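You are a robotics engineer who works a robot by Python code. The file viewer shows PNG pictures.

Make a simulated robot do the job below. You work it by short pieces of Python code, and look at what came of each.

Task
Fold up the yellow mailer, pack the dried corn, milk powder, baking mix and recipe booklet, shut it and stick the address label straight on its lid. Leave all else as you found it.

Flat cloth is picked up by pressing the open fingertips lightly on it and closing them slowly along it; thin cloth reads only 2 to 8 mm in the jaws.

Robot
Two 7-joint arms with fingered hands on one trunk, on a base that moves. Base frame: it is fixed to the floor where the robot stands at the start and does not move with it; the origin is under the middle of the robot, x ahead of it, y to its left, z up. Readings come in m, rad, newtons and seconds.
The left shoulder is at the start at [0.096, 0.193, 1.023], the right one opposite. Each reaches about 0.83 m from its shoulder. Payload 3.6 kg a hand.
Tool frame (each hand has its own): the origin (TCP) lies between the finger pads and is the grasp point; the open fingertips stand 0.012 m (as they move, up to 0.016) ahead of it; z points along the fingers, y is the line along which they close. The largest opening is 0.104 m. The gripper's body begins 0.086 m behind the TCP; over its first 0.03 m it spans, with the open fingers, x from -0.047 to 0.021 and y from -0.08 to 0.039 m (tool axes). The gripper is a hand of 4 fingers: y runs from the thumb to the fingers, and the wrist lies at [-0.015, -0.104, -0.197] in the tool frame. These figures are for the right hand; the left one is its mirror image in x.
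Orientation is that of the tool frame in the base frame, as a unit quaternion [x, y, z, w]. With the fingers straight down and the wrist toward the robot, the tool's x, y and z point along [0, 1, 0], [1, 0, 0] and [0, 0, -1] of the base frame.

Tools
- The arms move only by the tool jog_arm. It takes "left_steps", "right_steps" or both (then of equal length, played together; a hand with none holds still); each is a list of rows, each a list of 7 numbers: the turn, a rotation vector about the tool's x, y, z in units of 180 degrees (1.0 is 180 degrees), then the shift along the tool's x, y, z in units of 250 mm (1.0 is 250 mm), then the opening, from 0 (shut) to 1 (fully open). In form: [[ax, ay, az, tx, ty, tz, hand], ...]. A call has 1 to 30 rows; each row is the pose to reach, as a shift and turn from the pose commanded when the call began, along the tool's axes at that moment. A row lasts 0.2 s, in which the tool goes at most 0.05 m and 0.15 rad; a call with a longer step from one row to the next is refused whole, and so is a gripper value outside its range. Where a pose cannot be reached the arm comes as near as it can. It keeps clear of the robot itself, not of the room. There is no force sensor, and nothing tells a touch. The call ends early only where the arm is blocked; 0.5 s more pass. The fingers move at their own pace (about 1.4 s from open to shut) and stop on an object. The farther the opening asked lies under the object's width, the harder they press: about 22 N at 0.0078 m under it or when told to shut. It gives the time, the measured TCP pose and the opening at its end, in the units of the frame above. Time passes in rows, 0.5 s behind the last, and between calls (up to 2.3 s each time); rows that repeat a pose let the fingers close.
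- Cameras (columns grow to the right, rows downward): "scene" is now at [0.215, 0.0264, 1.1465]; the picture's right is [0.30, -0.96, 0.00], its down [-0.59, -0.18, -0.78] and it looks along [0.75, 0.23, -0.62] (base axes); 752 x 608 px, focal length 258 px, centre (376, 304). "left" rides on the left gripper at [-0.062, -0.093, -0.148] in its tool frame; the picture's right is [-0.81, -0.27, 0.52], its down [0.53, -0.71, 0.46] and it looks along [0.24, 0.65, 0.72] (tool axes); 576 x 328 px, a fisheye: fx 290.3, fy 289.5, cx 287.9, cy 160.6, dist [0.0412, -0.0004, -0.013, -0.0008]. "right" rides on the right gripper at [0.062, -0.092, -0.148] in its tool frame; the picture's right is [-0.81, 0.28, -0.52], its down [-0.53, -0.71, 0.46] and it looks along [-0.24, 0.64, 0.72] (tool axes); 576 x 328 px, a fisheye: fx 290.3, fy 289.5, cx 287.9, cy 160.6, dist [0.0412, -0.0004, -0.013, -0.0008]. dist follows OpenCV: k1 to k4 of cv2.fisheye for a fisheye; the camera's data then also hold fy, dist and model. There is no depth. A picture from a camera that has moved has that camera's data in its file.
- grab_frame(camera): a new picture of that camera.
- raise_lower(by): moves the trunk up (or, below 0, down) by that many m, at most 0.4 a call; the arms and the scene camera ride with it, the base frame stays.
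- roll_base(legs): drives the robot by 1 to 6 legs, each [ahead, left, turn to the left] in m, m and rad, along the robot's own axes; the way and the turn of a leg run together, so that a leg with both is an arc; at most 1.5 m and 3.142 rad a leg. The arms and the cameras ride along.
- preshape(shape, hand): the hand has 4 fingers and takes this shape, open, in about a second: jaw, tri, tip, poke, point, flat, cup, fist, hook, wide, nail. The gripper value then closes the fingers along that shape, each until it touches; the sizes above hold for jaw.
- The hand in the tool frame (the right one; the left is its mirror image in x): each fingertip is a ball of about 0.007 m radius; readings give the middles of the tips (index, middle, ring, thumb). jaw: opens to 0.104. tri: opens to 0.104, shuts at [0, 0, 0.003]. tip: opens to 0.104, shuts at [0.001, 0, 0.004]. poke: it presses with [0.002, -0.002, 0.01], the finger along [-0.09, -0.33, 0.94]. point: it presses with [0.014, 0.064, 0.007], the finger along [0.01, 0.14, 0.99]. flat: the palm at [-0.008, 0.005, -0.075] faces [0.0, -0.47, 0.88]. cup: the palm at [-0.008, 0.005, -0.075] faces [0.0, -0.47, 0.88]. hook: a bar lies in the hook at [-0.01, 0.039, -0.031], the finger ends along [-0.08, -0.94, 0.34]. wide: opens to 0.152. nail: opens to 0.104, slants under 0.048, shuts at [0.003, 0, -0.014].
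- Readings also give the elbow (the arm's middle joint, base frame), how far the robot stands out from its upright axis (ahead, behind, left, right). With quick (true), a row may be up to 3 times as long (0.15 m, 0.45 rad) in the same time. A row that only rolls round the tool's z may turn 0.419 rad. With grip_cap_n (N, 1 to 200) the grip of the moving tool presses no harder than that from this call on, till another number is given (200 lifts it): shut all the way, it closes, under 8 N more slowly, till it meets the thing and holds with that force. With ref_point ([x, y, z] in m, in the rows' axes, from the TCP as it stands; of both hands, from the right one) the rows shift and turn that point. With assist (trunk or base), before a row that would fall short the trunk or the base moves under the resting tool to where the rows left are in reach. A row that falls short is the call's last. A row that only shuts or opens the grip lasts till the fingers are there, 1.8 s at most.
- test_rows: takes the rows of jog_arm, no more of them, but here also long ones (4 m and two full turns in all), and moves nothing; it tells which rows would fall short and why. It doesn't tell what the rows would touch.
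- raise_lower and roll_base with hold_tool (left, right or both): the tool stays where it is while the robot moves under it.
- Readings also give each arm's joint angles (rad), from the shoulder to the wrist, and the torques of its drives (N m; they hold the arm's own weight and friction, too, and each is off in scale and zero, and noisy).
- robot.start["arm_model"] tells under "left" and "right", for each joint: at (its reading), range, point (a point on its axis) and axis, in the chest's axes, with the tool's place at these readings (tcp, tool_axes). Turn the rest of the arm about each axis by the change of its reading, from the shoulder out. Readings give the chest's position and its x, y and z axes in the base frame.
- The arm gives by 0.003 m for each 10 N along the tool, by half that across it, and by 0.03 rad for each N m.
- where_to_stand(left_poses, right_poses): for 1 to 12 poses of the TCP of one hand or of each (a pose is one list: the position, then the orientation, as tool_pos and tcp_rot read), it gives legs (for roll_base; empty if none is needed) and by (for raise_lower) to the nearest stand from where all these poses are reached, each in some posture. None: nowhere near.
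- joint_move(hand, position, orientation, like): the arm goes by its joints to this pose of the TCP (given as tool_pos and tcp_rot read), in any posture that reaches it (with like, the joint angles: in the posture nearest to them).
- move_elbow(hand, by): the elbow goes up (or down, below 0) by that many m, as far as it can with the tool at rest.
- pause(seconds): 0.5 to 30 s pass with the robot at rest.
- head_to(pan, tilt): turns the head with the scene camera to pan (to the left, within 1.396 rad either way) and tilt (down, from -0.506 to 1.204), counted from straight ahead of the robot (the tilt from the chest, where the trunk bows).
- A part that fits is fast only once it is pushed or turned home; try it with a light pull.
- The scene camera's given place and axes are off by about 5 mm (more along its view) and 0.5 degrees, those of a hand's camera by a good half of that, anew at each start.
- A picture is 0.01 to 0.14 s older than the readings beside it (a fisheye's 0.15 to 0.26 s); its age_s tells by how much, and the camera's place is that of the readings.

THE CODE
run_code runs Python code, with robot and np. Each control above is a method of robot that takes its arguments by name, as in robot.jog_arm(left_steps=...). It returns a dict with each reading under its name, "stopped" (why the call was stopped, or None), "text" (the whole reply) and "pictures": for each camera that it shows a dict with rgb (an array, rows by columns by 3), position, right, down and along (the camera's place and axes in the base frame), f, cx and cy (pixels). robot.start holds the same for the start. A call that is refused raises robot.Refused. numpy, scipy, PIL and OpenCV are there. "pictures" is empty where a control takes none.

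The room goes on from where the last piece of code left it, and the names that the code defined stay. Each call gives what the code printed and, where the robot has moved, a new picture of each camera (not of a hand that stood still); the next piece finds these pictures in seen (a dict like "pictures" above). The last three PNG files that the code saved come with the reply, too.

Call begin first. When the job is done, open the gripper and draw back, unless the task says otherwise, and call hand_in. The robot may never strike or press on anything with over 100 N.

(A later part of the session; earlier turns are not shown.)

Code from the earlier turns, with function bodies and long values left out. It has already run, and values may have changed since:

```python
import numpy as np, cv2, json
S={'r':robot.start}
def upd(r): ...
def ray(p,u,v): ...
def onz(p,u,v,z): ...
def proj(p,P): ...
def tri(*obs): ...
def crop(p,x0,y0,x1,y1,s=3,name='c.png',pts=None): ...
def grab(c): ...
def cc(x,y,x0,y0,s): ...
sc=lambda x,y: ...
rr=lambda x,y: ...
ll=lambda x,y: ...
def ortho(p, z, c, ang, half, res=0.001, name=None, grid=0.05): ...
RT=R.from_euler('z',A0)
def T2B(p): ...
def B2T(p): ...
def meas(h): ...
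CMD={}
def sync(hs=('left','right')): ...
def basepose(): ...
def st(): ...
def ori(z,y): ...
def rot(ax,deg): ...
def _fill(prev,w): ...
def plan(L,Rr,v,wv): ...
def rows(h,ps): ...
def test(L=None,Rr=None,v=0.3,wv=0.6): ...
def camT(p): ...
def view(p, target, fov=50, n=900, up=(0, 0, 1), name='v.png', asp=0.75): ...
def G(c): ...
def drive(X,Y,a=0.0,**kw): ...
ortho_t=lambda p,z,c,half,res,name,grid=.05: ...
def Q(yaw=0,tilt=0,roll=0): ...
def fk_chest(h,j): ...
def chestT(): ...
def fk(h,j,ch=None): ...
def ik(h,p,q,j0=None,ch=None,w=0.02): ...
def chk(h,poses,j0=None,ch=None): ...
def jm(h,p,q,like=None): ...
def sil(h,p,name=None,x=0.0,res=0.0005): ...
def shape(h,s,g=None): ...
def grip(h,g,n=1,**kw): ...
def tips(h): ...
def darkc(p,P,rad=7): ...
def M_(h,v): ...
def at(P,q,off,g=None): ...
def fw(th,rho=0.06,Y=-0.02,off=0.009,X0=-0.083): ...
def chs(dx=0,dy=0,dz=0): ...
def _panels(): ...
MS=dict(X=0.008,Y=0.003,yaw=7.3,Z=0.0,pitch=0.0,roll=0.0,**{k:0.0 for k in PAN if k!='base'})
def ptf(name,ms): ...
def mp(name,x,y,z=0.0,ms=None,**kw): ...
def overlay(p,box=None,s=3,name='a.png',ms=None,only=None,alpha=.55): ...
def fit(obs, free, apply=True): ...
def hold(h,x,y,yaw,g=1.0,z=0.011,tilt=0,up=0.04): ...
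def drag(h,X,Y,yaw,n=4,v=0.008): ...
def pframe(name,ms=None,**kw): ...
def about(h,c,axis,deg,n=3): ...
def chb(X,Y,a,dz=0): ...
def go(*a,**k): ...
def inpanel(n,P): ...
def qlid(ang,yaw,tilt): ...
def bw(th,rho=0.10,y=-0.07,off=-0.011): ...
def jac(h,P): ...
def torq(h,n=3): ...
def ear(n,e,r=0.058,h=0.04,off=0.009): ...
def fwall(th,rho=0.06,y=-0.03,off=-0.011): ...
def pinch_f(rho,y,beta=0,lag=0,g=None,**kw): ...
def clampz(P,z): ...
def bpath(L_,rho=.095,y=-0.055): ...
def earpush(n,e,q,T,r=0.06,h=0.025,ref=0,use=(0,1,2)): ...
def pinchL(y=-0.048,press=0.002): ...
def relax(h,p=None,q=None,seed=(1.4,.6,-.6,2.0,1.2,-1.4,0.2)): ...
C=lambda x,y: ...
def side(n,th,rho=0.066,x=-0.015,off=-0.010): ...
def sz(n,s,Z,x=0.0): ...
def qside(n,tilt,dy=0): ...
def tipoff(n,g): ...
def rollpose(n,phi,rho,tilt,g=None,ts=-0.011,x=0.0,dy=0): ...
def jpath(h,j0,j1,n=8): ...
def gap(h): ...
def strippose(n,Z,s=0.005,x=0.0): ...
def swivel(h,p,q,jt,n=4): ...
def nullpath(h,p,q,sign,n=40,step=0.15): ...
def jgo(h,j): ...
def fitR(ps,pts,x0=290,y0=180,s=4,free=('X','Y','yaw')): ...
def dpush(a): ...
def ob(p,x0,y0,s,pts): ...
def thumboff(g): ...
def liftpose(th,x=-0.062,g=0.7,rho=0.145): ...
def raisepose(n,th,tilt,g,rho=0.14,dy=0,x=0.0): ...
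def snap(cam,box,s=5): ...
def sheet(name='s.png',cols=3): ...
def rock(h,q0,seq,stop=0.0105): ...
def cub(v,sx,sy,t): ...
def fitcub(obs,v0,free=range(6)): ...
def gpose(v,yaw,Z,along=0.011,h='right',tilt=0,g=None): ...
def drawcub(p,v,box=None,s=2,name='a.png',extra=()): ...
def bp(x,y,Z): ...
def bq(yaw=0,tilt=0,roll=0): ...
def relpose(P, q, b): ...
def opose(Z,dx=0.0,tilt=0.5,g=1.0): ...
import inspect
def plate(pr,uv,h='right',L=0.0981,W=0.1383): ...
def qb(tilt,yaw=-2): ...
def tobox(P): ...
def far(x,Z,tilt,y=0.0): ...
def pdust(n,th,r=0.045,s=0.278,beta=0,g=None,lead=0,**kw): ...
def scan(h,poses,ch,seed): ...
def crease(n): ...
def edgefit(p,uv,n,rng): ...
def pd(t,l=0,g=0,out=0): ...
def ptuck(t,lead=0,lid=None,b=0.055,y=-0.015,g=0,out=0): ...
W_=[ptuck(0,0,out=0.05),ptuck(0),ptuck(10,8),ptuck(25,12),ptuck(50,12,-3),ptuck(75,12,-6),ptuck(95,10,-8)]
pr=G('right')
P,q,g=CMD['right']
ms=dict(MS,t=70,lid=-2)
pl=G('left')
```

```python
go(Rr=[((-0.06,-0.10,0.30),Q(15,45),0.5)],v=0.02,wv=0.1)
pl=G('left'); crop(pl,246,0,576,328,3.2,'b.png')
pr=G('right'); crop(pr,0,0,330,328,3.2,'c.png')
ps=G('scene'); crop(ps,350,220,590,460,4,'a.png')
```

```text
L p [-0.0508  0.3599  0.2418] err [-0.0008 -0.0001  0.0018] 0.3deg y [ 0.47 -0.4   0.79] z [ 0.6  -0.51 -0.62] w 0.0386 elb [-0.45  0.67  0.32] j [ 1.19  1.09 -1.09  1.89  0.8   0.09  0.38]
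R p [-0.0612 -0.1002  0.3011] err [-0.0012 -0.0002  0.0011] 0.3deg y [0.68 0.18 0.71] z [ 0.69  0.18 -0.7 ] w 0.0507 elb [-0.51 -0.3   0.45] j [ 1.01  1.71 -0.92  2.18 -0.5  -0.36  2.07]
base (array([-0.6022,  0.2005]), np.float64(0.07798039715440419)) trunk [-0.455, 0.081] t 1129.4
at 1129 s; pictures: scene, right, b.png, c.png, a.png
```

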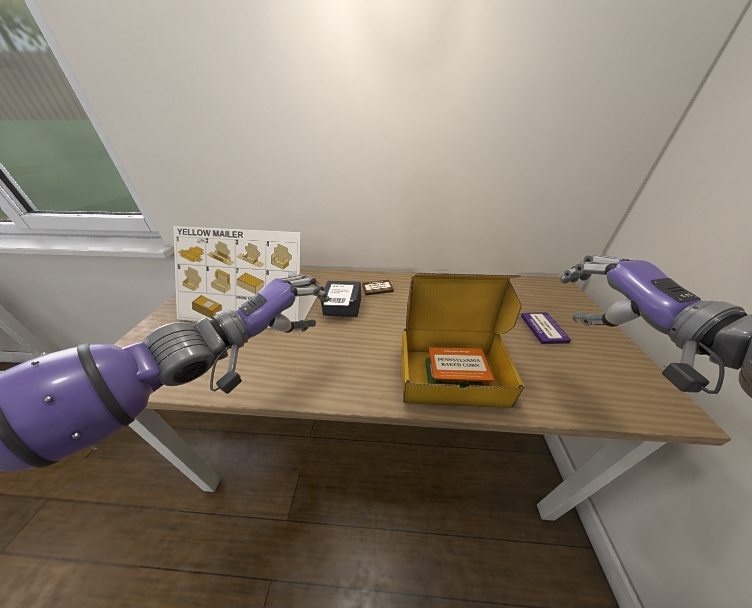

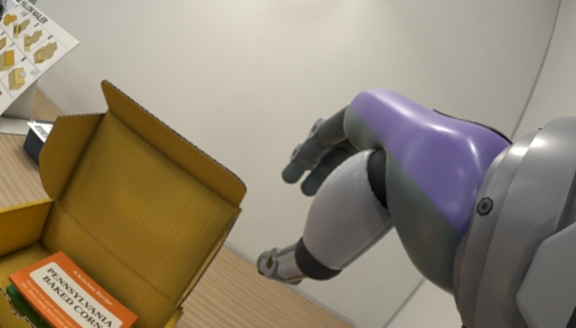

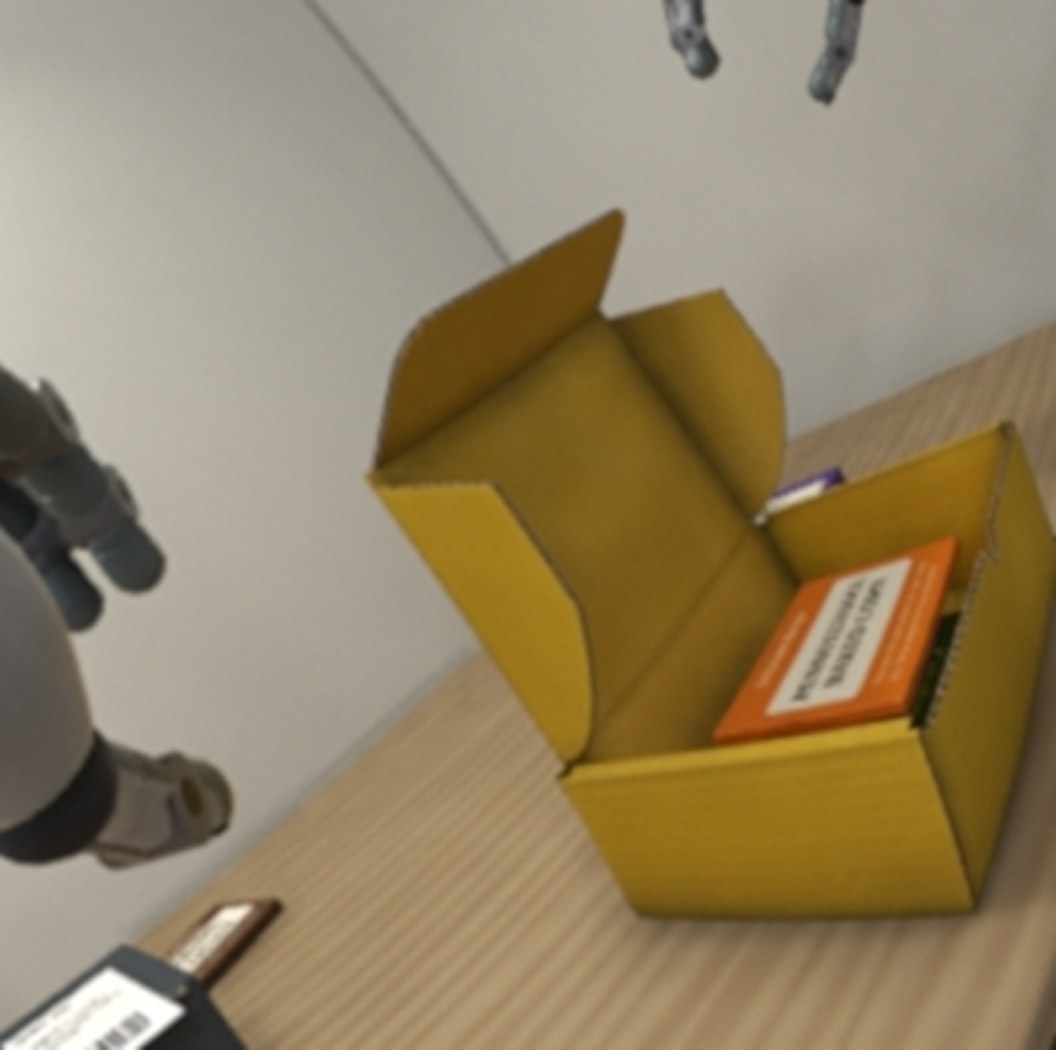

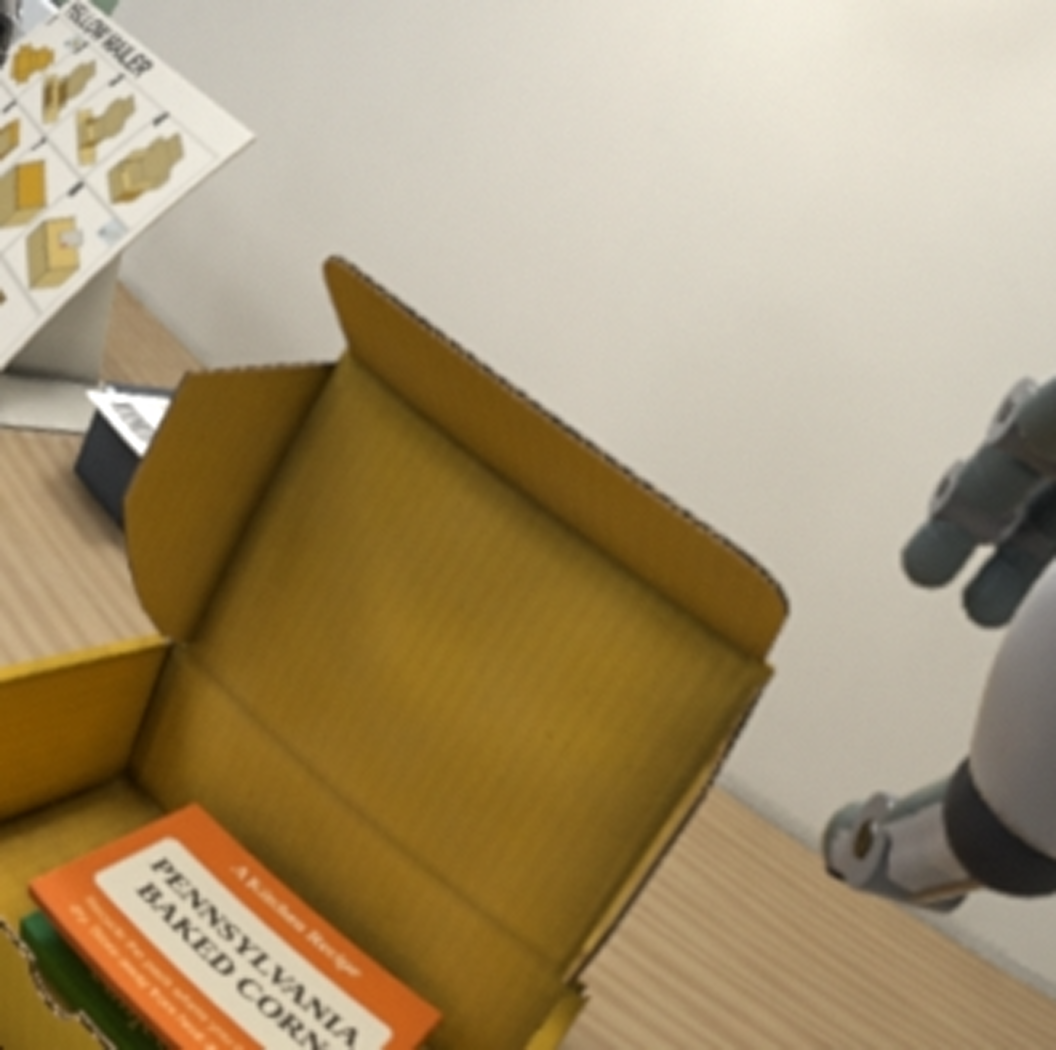

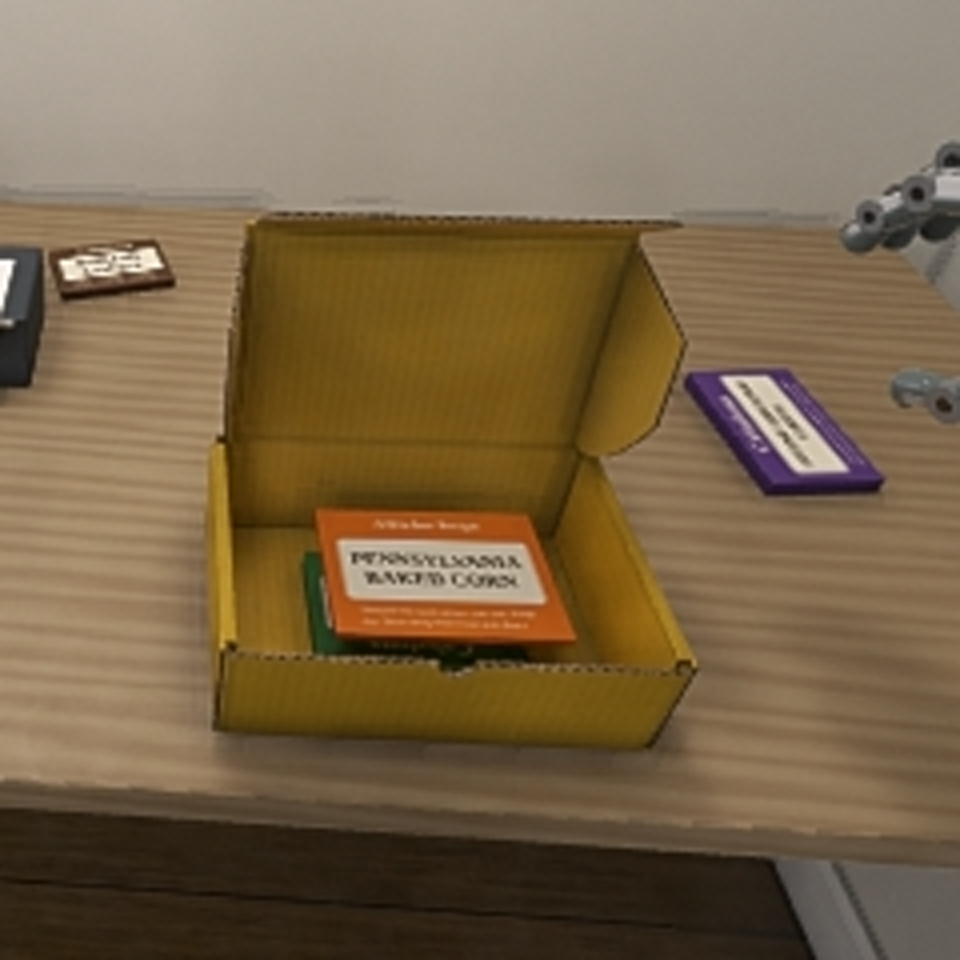

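```python
oS=ob(ps,350,220,4,[(216,729,'base',-0.08,0.125),(651,747,'base',-0.08,-0.125),(247,222,'lid',0.3205,0.1145),(638,235,'lid',0.3205,-0.1145),(231,331,'dL',0.289,0.187),(686,341,'dR',0.289,-0.187),(224,654,'f',-0.1612,0.122),(693,668,'f',-0.1612,-0.122)])
oL=ob(pl,246,0,3.2,[(367,476,'lid',0.3205,0.1145),(603,315,'lid',0.3205,-0.1145),(496,484,'dL',0.289,0.187),(721,289,'dR',0.289,-0.187),(637,914,'base',0.08,0.127),(974,911,'base',-0.08,0.127),(557,776,'b',0.1605,0.122),(1010,423,'f',-0.1612,-0.122),(620,210,'t',0.390,-0.105),(408,338,'t',0.390,0.105)])
oR=ob(pr,0,0,3.2,[(347,353,'lid',0.3205,0.1145),(773,671,'lid',0.3205,-0.1145),(186,374,'dL',0.289,0.187),(588,994,'b',0.1605,-0.122),(329,257,'t',0.390,0.105),(785,595,'t',0.390,-0.105)])
MS['t']=60
fit(oS+oL+oR,['X','Y','yaw','lid','dL','dR','b','f','t'])
overlay(pl,(246,0,576,328),3.2,'b.png');
```

```text
{'X': -0.0044, 'Y': 0.0458, 'yaw': 1.0082, 'lid': -0.2514, 'dL': 79.3186, 'dR': 86.6508, 'b': 84.5514, 'f': 86.764, 't': 60.872} res [ 0.2 -0.5 -1.5  0.2  0.9 -0.1  1.1 -0.6  0.2 -0.6 -0.2  0.8  2.  -1.  -0.6  0.7  1.3  1.2  0.1 -0.1  0.5  0.2  0.9  0.3  2.1  2.  -0.7  1.4  2.3
  1.3  0.5  0.7  2.3  1.6  0.9  0.7  0.9 -0.3  1.6 -0.7  0.6 -1.2  0.3 -3.2  0.2 -0.4  1.  -1.9]
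at 1129 s; pictures: b.png
```

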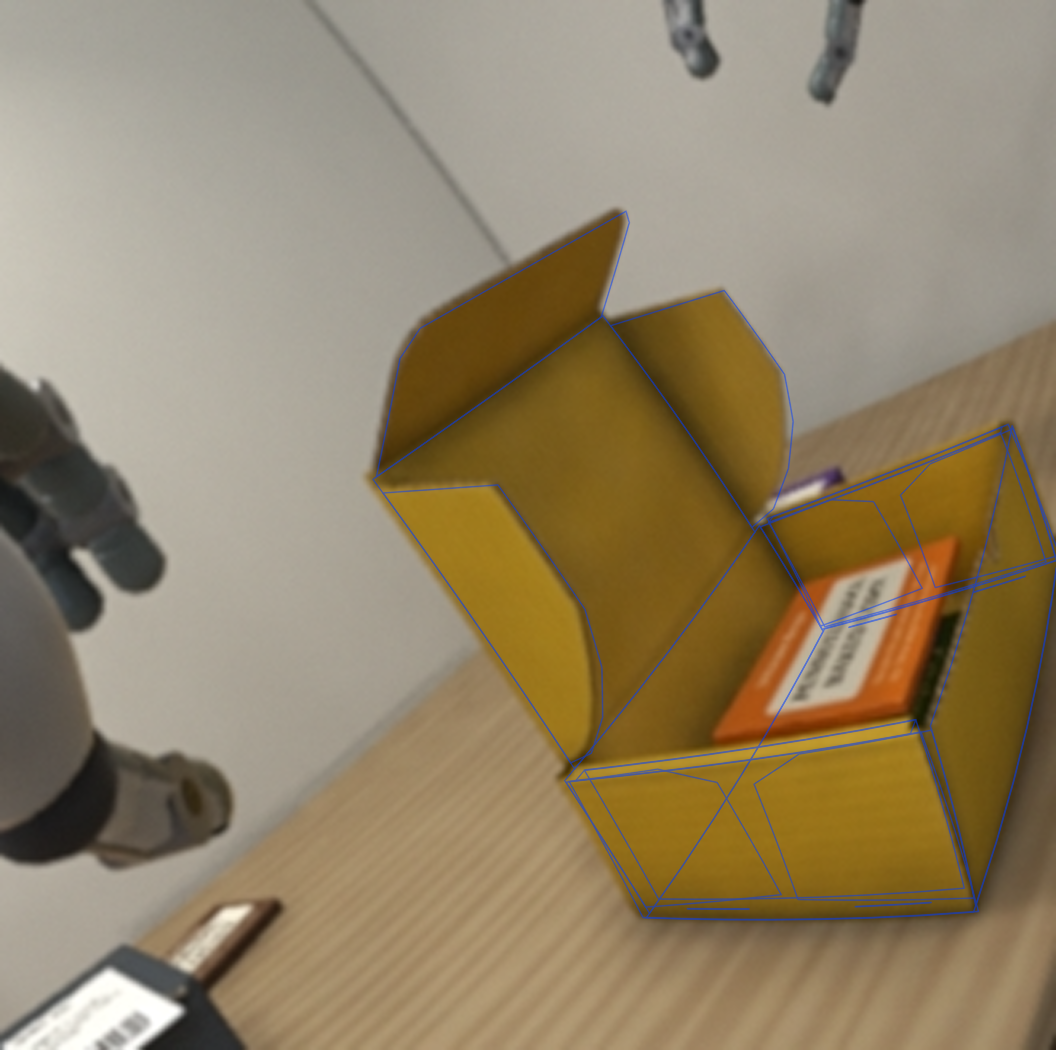

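```python
def fing(phi,a,tilt=0,g=1.0,b=None,off=0.0,y=0.0):
    b=MS['b'] if b is None else b
    q=bq(0,tilt); F=mp('lid',0.3205-a,y,-(0.0085+off),b=b,lid=180-b-phi)
    return at(F,q,[0,0.007+0.052*g,0.004],g)
phi0=180-MS['b']-MS['lid']; print(phi0)
A0=fing(phi0,0.018,0,off=0.012)
test(Rr=[(A0[0]+[0,0,0.09],A0[1],1.0),A0]+[fing(p,a,t,b=b) for p,a,t,b in ((80,0.028,0,88),(60,0.04,0,88),(45,0.048,0,88),(30,0.05,0,88),(30,0.05,20,88))])
go(Rr=[(A0[0]+[-0.03,0,0.105],A0[1],1.0),(A0[0]+[0,0,0.085],A0[1],1.0)],v=0.02,wv=0.12,show=False)
go(Rr=[A0],v=0.012)
pl=G('left'); overlay(pl,(246,0,576,328),3.2,'b.png');
```

```text
95.70004349256642
every row is in reach
right fingertips at the last pose, as now bent (base frame): [[0.646, 0.011, 0.937], [0.658, -0.001, 0.937], [0.669, -0.015, 0.94], [0.606, -0.037, 0.915]]
L p [-0.0507  0.3599  0.2417] err [-0.0007 -0.0001  0.0017] 0.3deg y [ 0.47 -0.4   0.79] z [ 0.6  -0.51 -0.62] w 0.0386 elb [-0.45  0.67  0.32] j [ 1.19  1.08 -1.09  1.88  0.79  0.1   0.38]
R p [0.0592 0.0444 0.2244] err [ 0.0005 -0.0025 -0.0015] 0.3deg y [1.   0.02 0.  ] z [ 0. -0. -1.] w 0.1006 elb [-0.27 -0.13  0.33] j [ 1.48  0.58 -0.81  1.45  0.7  -1.44  0.61]
Traceback (most recent call last):
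  File "code39", line 4, in go
    if not _go(*a,**k): raise RuntimeError('move fell short')
           ~~~^^^^^^^^
  File "code16", line 36, in go
    if show: st()
             ~~^^
  File "code6", line 20, in st
    print('base',basepose(),'trunk',r['trunk travel left (down, up)'],'t',r['clock'])
                 ~~~~~~~~^^
  File "code6", line 14, in basepose
    x,y,a=S['r']['robot x, y, heading']; return B2T([x,y,0])[:2], a-A0
                                                                  ~^~~
TypeError: unsupported operand type(s) for -: 'float' and 'tuple'
at 1134 s; pictures: scene, right
```

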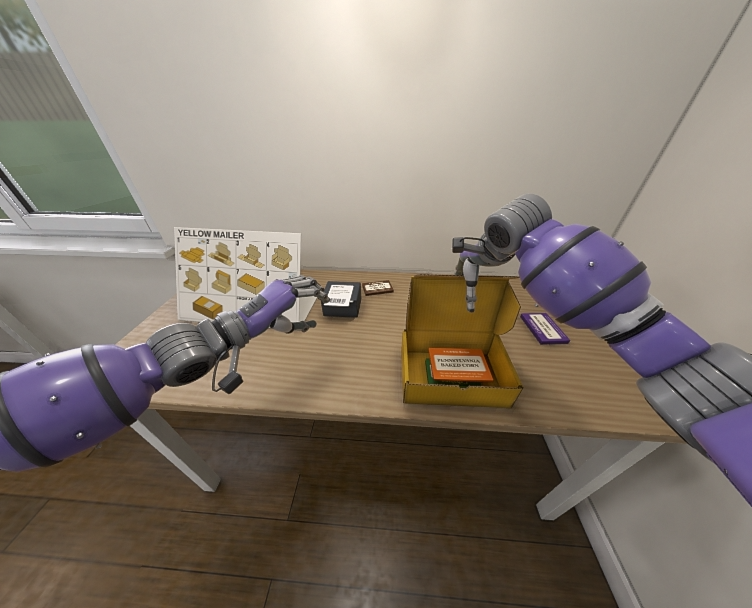

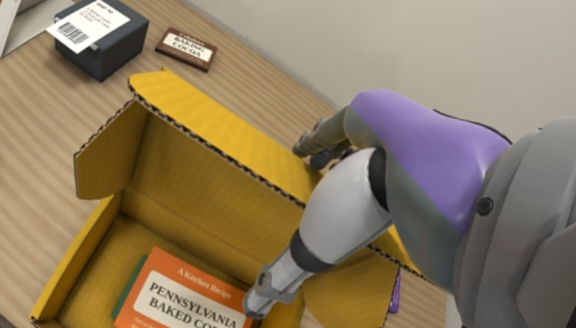

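```python
POS0=A0; A0=float(RT.as_euler('xyz')[2]); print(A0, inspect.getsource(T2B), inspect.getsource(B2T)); st()
pl=G('left'); overlay(pl,(246,0,576,328),3.2,'b.png');
```

```text
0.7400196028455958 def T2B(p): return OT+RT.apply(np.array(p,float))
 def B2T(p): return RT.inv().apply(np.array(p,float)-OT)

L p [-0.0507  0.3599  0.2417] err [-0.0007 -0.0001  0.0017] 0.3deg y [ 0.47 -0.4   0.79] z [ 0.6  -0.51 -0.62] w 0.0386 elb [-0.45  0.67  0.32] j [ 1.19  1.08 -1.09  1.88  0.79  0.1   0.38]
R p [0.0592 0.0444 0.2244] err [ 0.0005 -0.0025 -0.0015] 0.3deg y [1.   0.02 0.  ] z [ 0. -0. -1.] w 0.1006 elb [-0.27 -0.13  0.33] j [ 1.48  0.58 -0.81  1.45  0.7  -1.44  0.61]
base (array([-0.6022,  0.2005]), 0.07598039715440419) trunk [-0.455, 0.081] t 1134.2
at 1134 s; pictures: b.png
```

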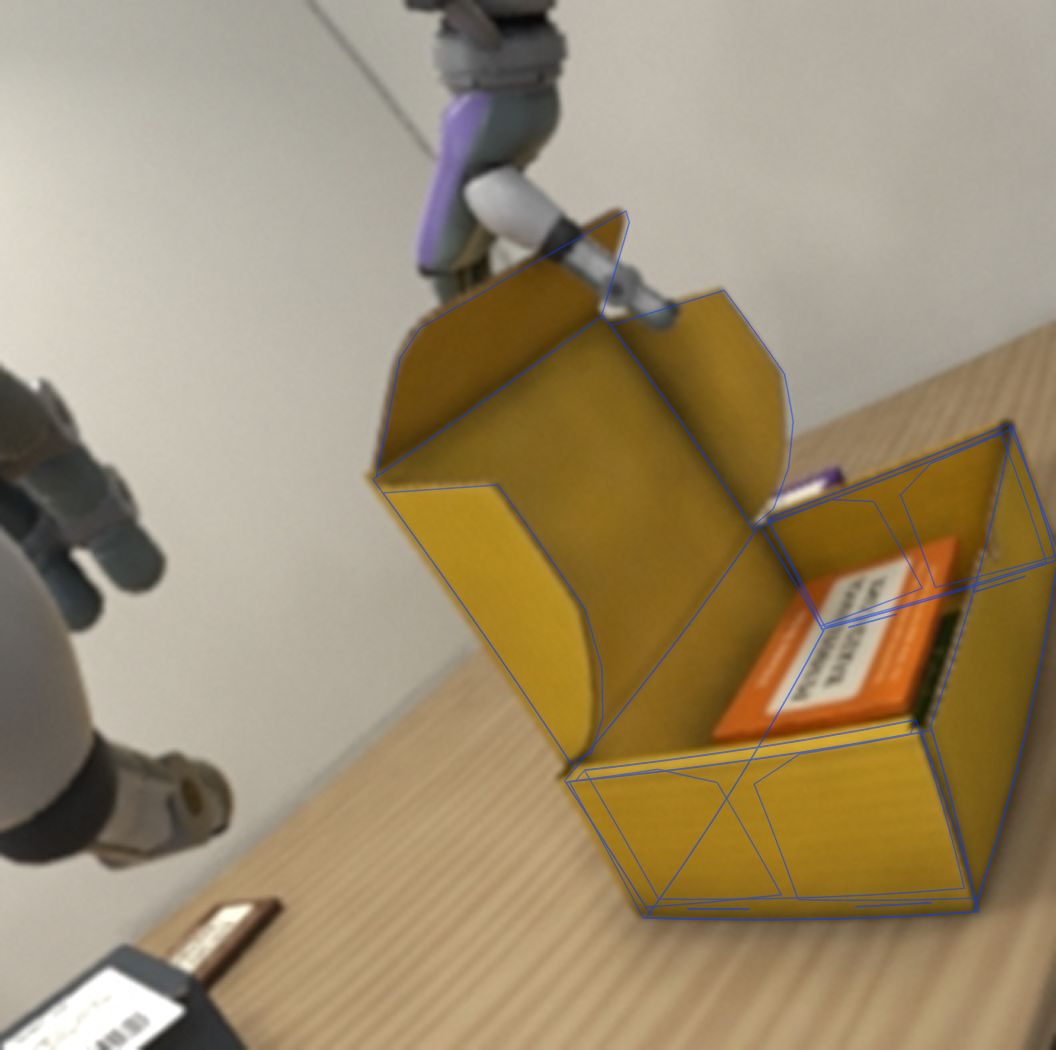

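```python
upd(robot.head_to(pan=-0.3,tilt=0.6))
go(Rr=[fing(95,0.018,b=85),fing(88,0.021,b=87),fing(80,0.024,b=88),fing(70,0.028,b=88)],v=0.007)
ms=dict(MS,b=88,lid=22)
pl=G('left'); overlay(pl,(300,60,576,328),4,'b.png',ms=ms)
pr=G('right'); crop(pr,0,0,576,328,2.5,'c.png')
ps=G('scene'); crop(ps,290,240,470,420,6,'a.png')
```

```text
L p [-0.0507  0.3599  0.2418] err [-0.0007 -0.0001  0.0018] 0.3deg y [ 0.47 -0.4   0.79] z [ 0.6  -0.51 -0.62] w 0.0386 elb [-0.45  0.67  0.32] j [ 1.19  1.09 -1.09  1.89  0.8   0.09  0.38]
R p [-0.019   0.0444  0.2138] err [-0.0013 -0.0011 -0.0001] 0.5deg y [1.   0.02 0.01] z [ 0.01 -0.   -1.  ] w 0.0978 elb [-0.31 -0.17  0.3 ] j [ 1.35  0.74 -0.79  1.84  0.71 -1.55  0.8 ]
base (array([-0.6022,  0.2005]), 0.07598039715440419) trunk [-0.455, 0.081] t 1138.4
at 1139 s; pictures: scene, right, b.png, c.png, a.png
```

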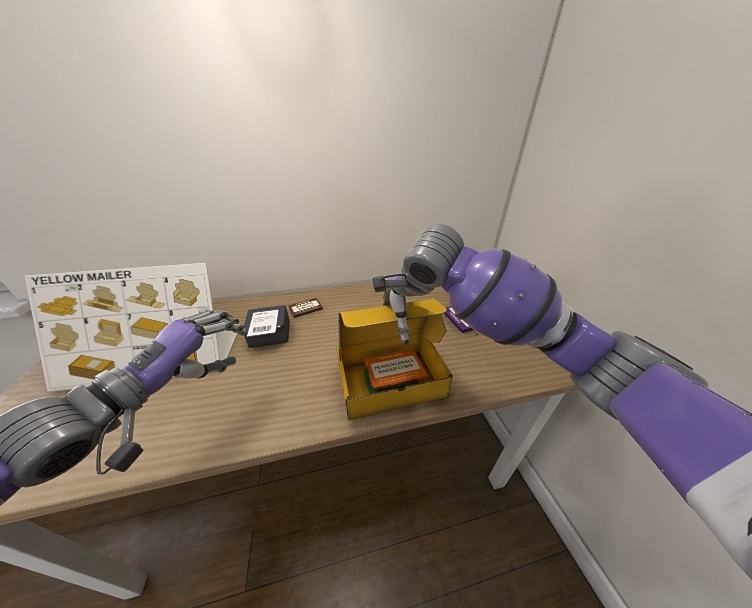

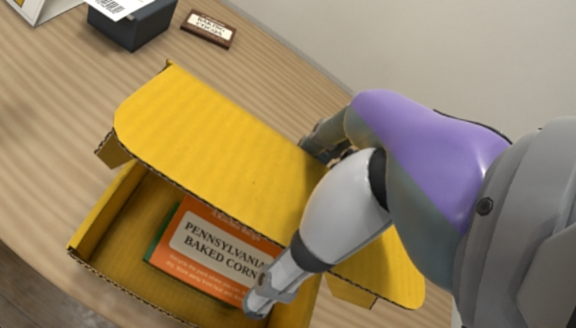

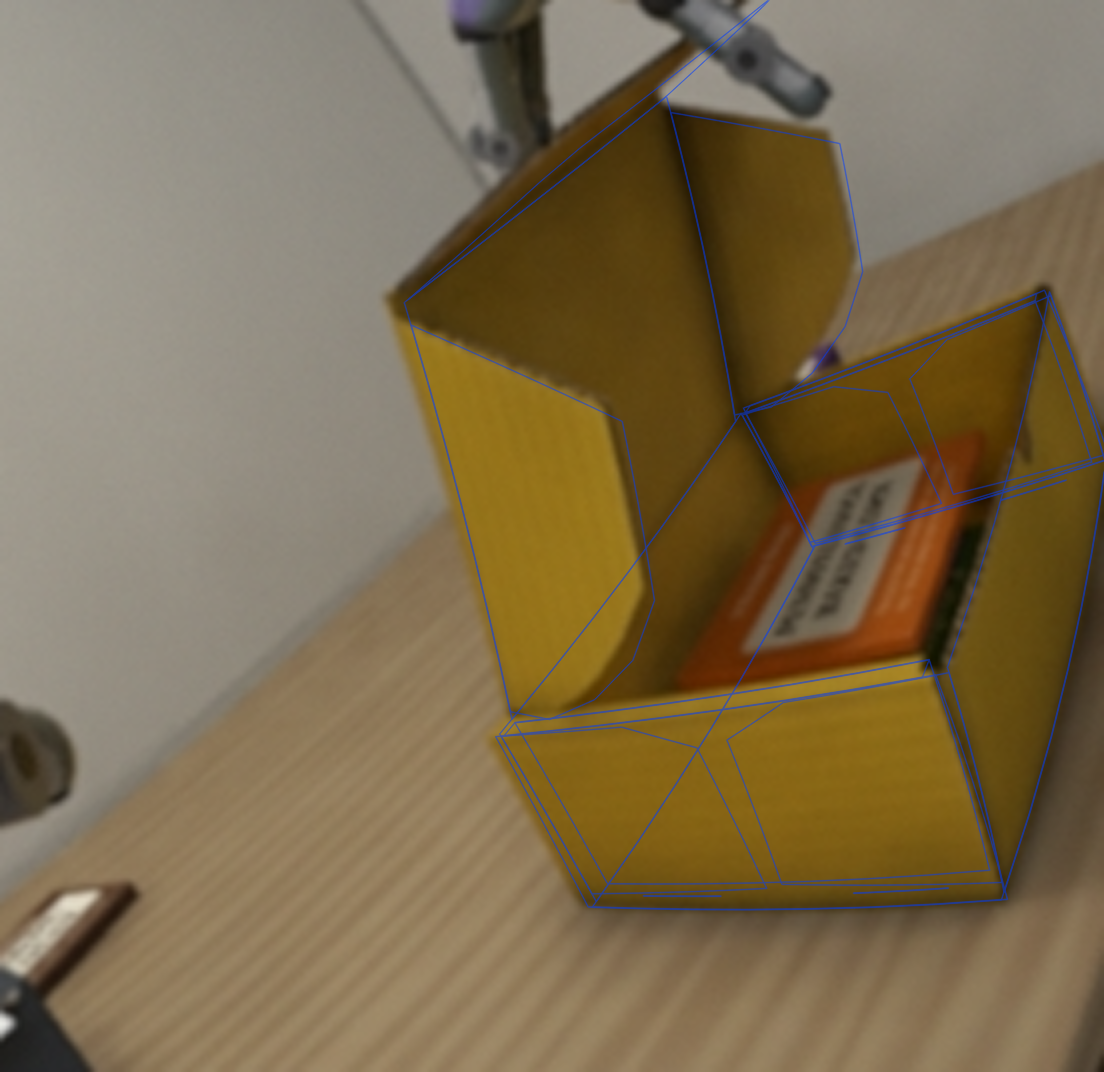

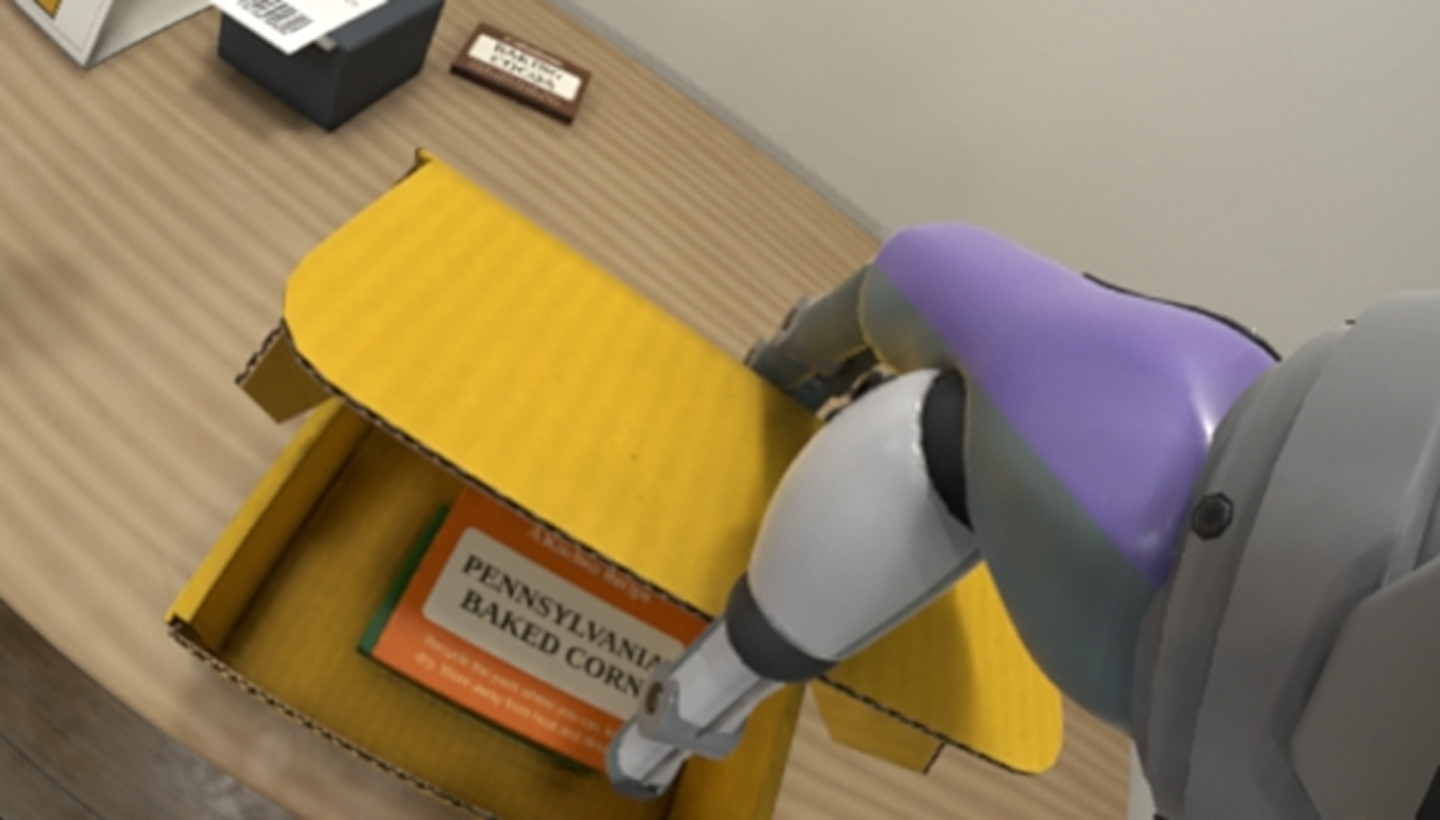

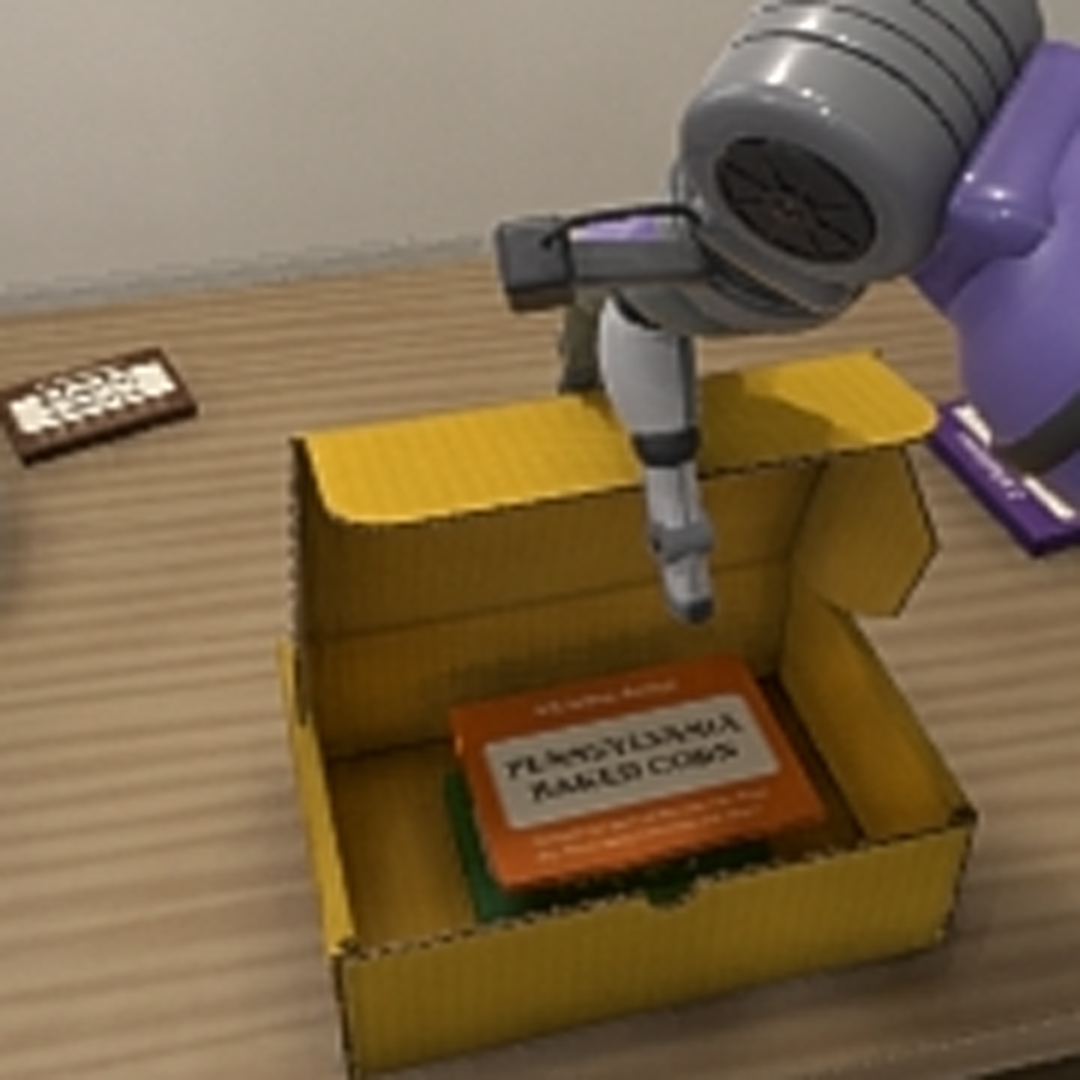

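```python
go(Rr=[fing(64,0.029,b=88),fing(58,0.031,b=88)],v=0.005)
ms=dict(MS,b=88,lid=32)
pl=G('left'); overlay(pl,(340,90,576,328),4.5,'b.png',ms=ms,alpha=0.3)
pr=G('right'); crop(pr,0,0,576,328,2.5,'c.png')
ps=G('scene'); crop(ps,310,270,470,430,6,'a.png')
```

```text
L p [-0.0508  0.36    0.2416] err [-0.0008  0.      0.0016] 0.2deg y [ 0.47 -0.4   0.79] z [ 0.6  -0.51 -0.62] w 0.0386 elb [-0.45  0.67  0.32] j [ 1.19  1.09 -1.09  1.89  0.8   0.09  0.38]
R p [-0.0409  0.0432  0.2042] err [ 0.0008 -0.002   0.0033] 1.2deg y [1.   0.02 0.02] z [ 0.02  0.   -1.  ] w 0.0985 elb [-0.32 -0.18  0.3 ] j [ 1.29  0.79 -0.78  1.95  0.69 -1.55  0.86]
base (array([-0.6022,  0.2005]), 0.07798039715440419) trunk [-0.455, 0.081] t 1141.0
at 1141 s; pictures: scene, right, b.png, c.png, a.png
```

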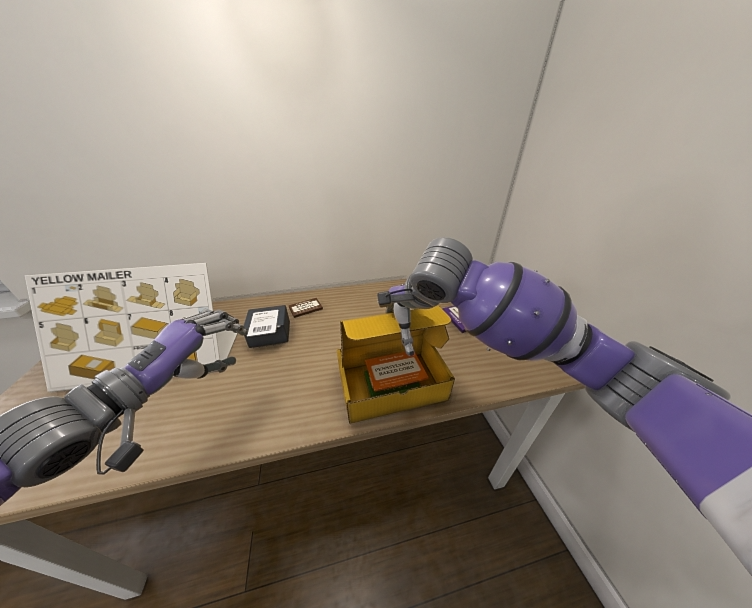

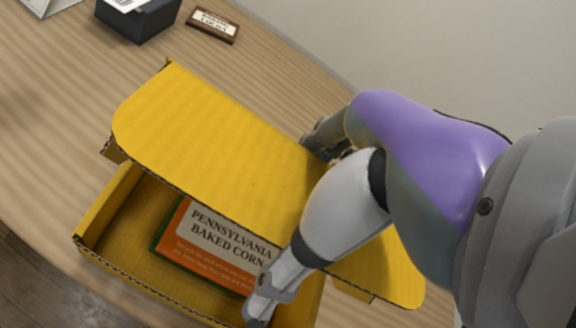

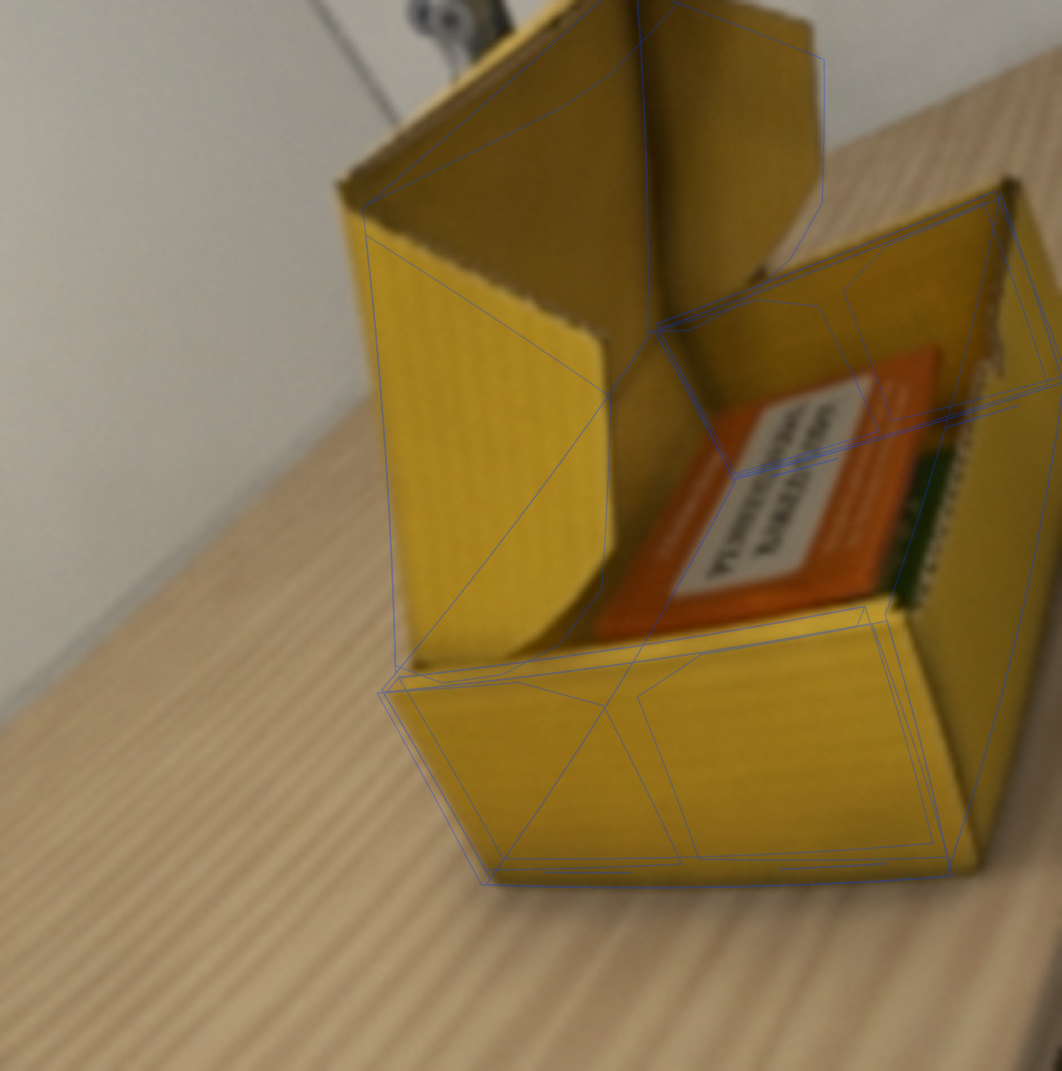

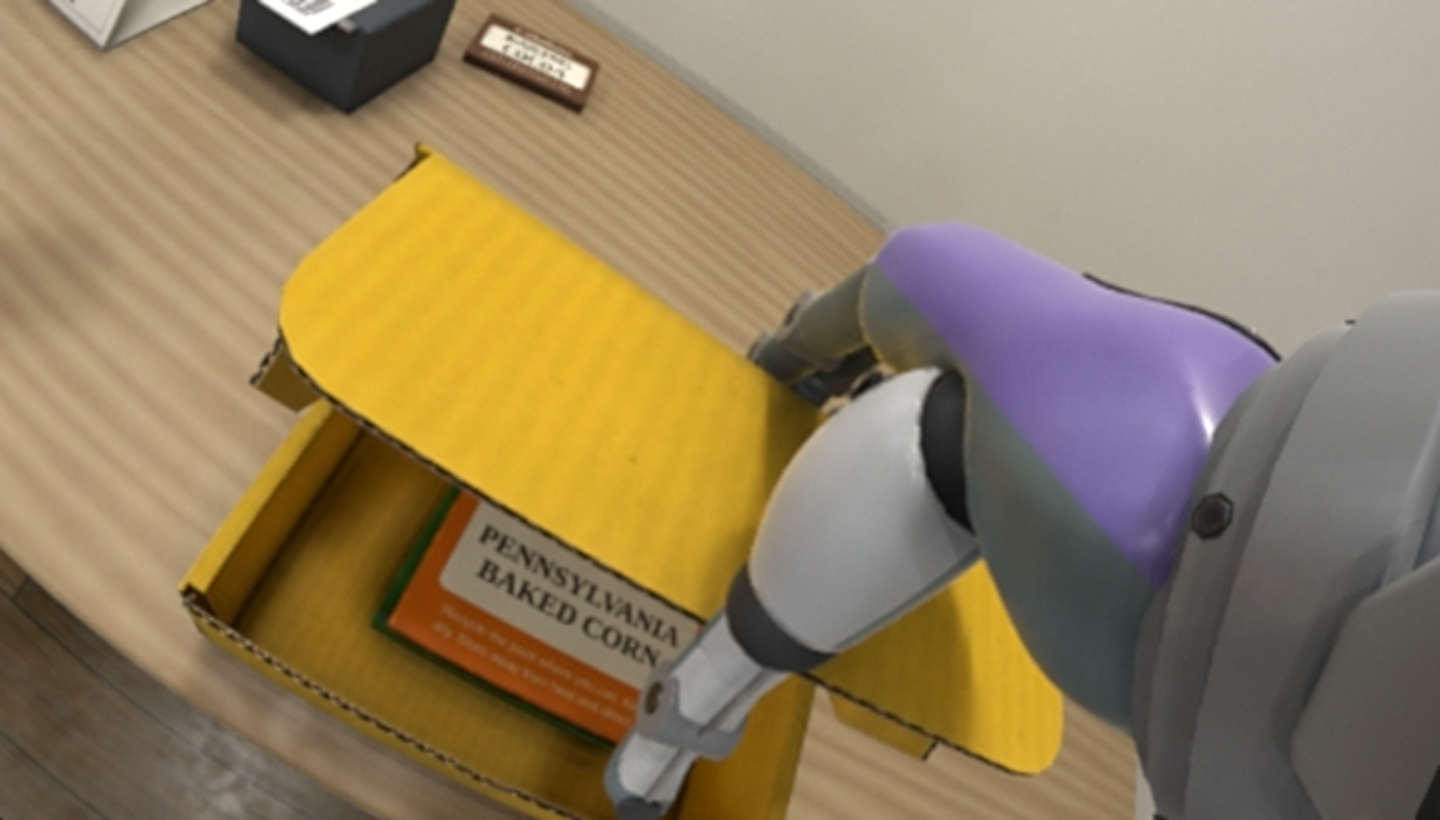

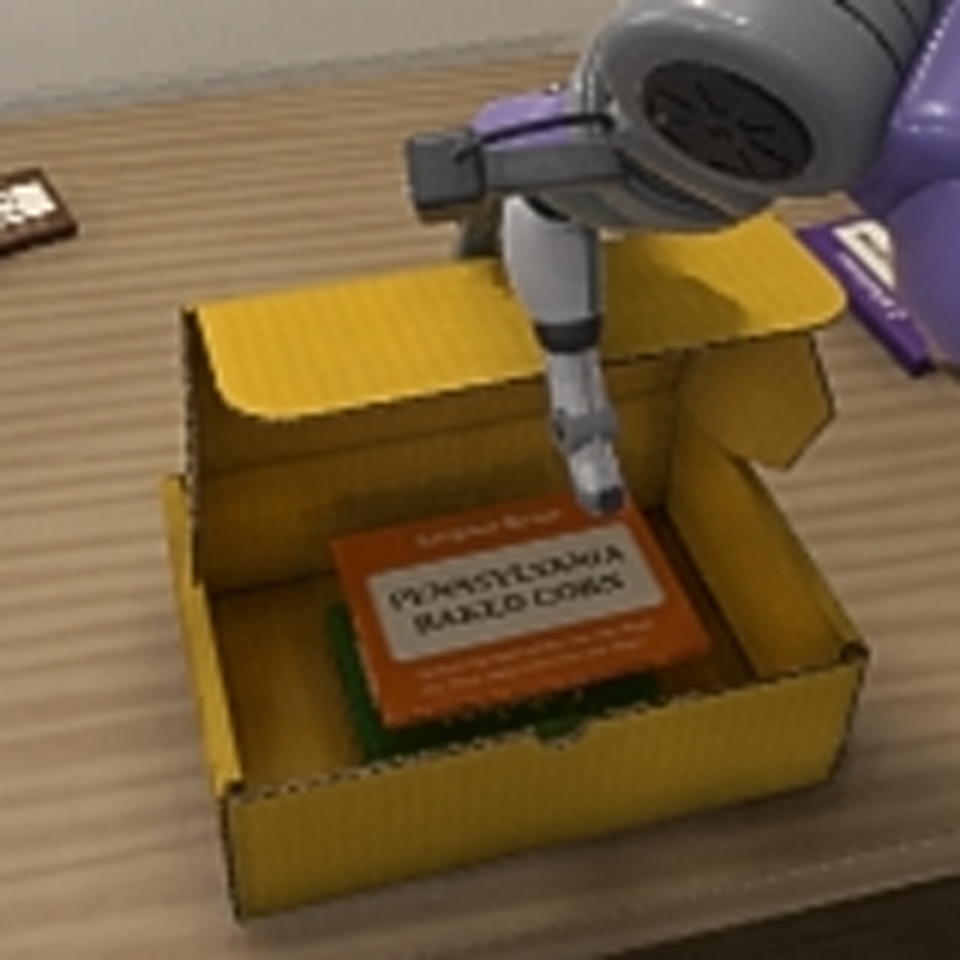

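```python
oS=ob(ps,310,270,6,[(240,919,'base',-0.08,0.125),(829,780,'base',-0.08,-0.125),(185,308,'lid',0.3205,0.1145),(833,417,'dR',0.289,-0.187),(788,468,'dR',0.232,-0.187),(230,800,'f',-0.1612,0.122),(864,657,'f',-0.1612,-0.122)])
oL=ob(pl,340,90,4.5,[(336,183,'lid',0.3205,0.1145),(604,338,'dL',0.289,0.187),(812,24,'dR',0.289,-0.187),(491,884,'base',0.08,0.127),(979,868,'base',-0.08,0.127),(1015,180,'f',-0.1612,-0.122),(614,548,'dL',0.232,0.187),(820,183,'dR',0.232,-0.187)])
oR=ob(pr,0,0,2.5,[(419,145,'lid',0.3205,0.1145),(250,381,'dL',0.289,0.187),(926,757,'dR',0.289,-0.187),(183,597,'f',-0.1612,0.122)])
MS['lid']=28; MS['b']=88
fit(oS+oL+oR,['X','Y','yaw','lid','dL','dR'])
overlay(ps,(325,300,465,400),8,'a.png',only=['dL','dR','sL','sR'],alpha=.4); crop(ps,325,300,465,400,8,'b.png'); crop(pl,400,120,560,260,7,'c.png')
```

```text
{'X': -0.0147, 'Y': 0.0462, 'yaw': 1.4278, 'lid': 27.6385, 'dL': 81.9302, 'dR': 84.3622} res [-0.9 -0.7 -0.4 -1.  -0.4 -0.6 -0.  -0.1 -0.6  0.5  0.3 -0.9 -1.  -0.2  2.7  1.8  2.7  2.6  1.6  1.4  3.6  1.8  0.6  2.4  1.3  0.8  2.3  1.2  2.
 -1.5  1.9 -3.4  0.2 -0.7  0.4 -1.3  1.9  0.8]
at 1141 s; pictures: a.png, b.png, c.png
```

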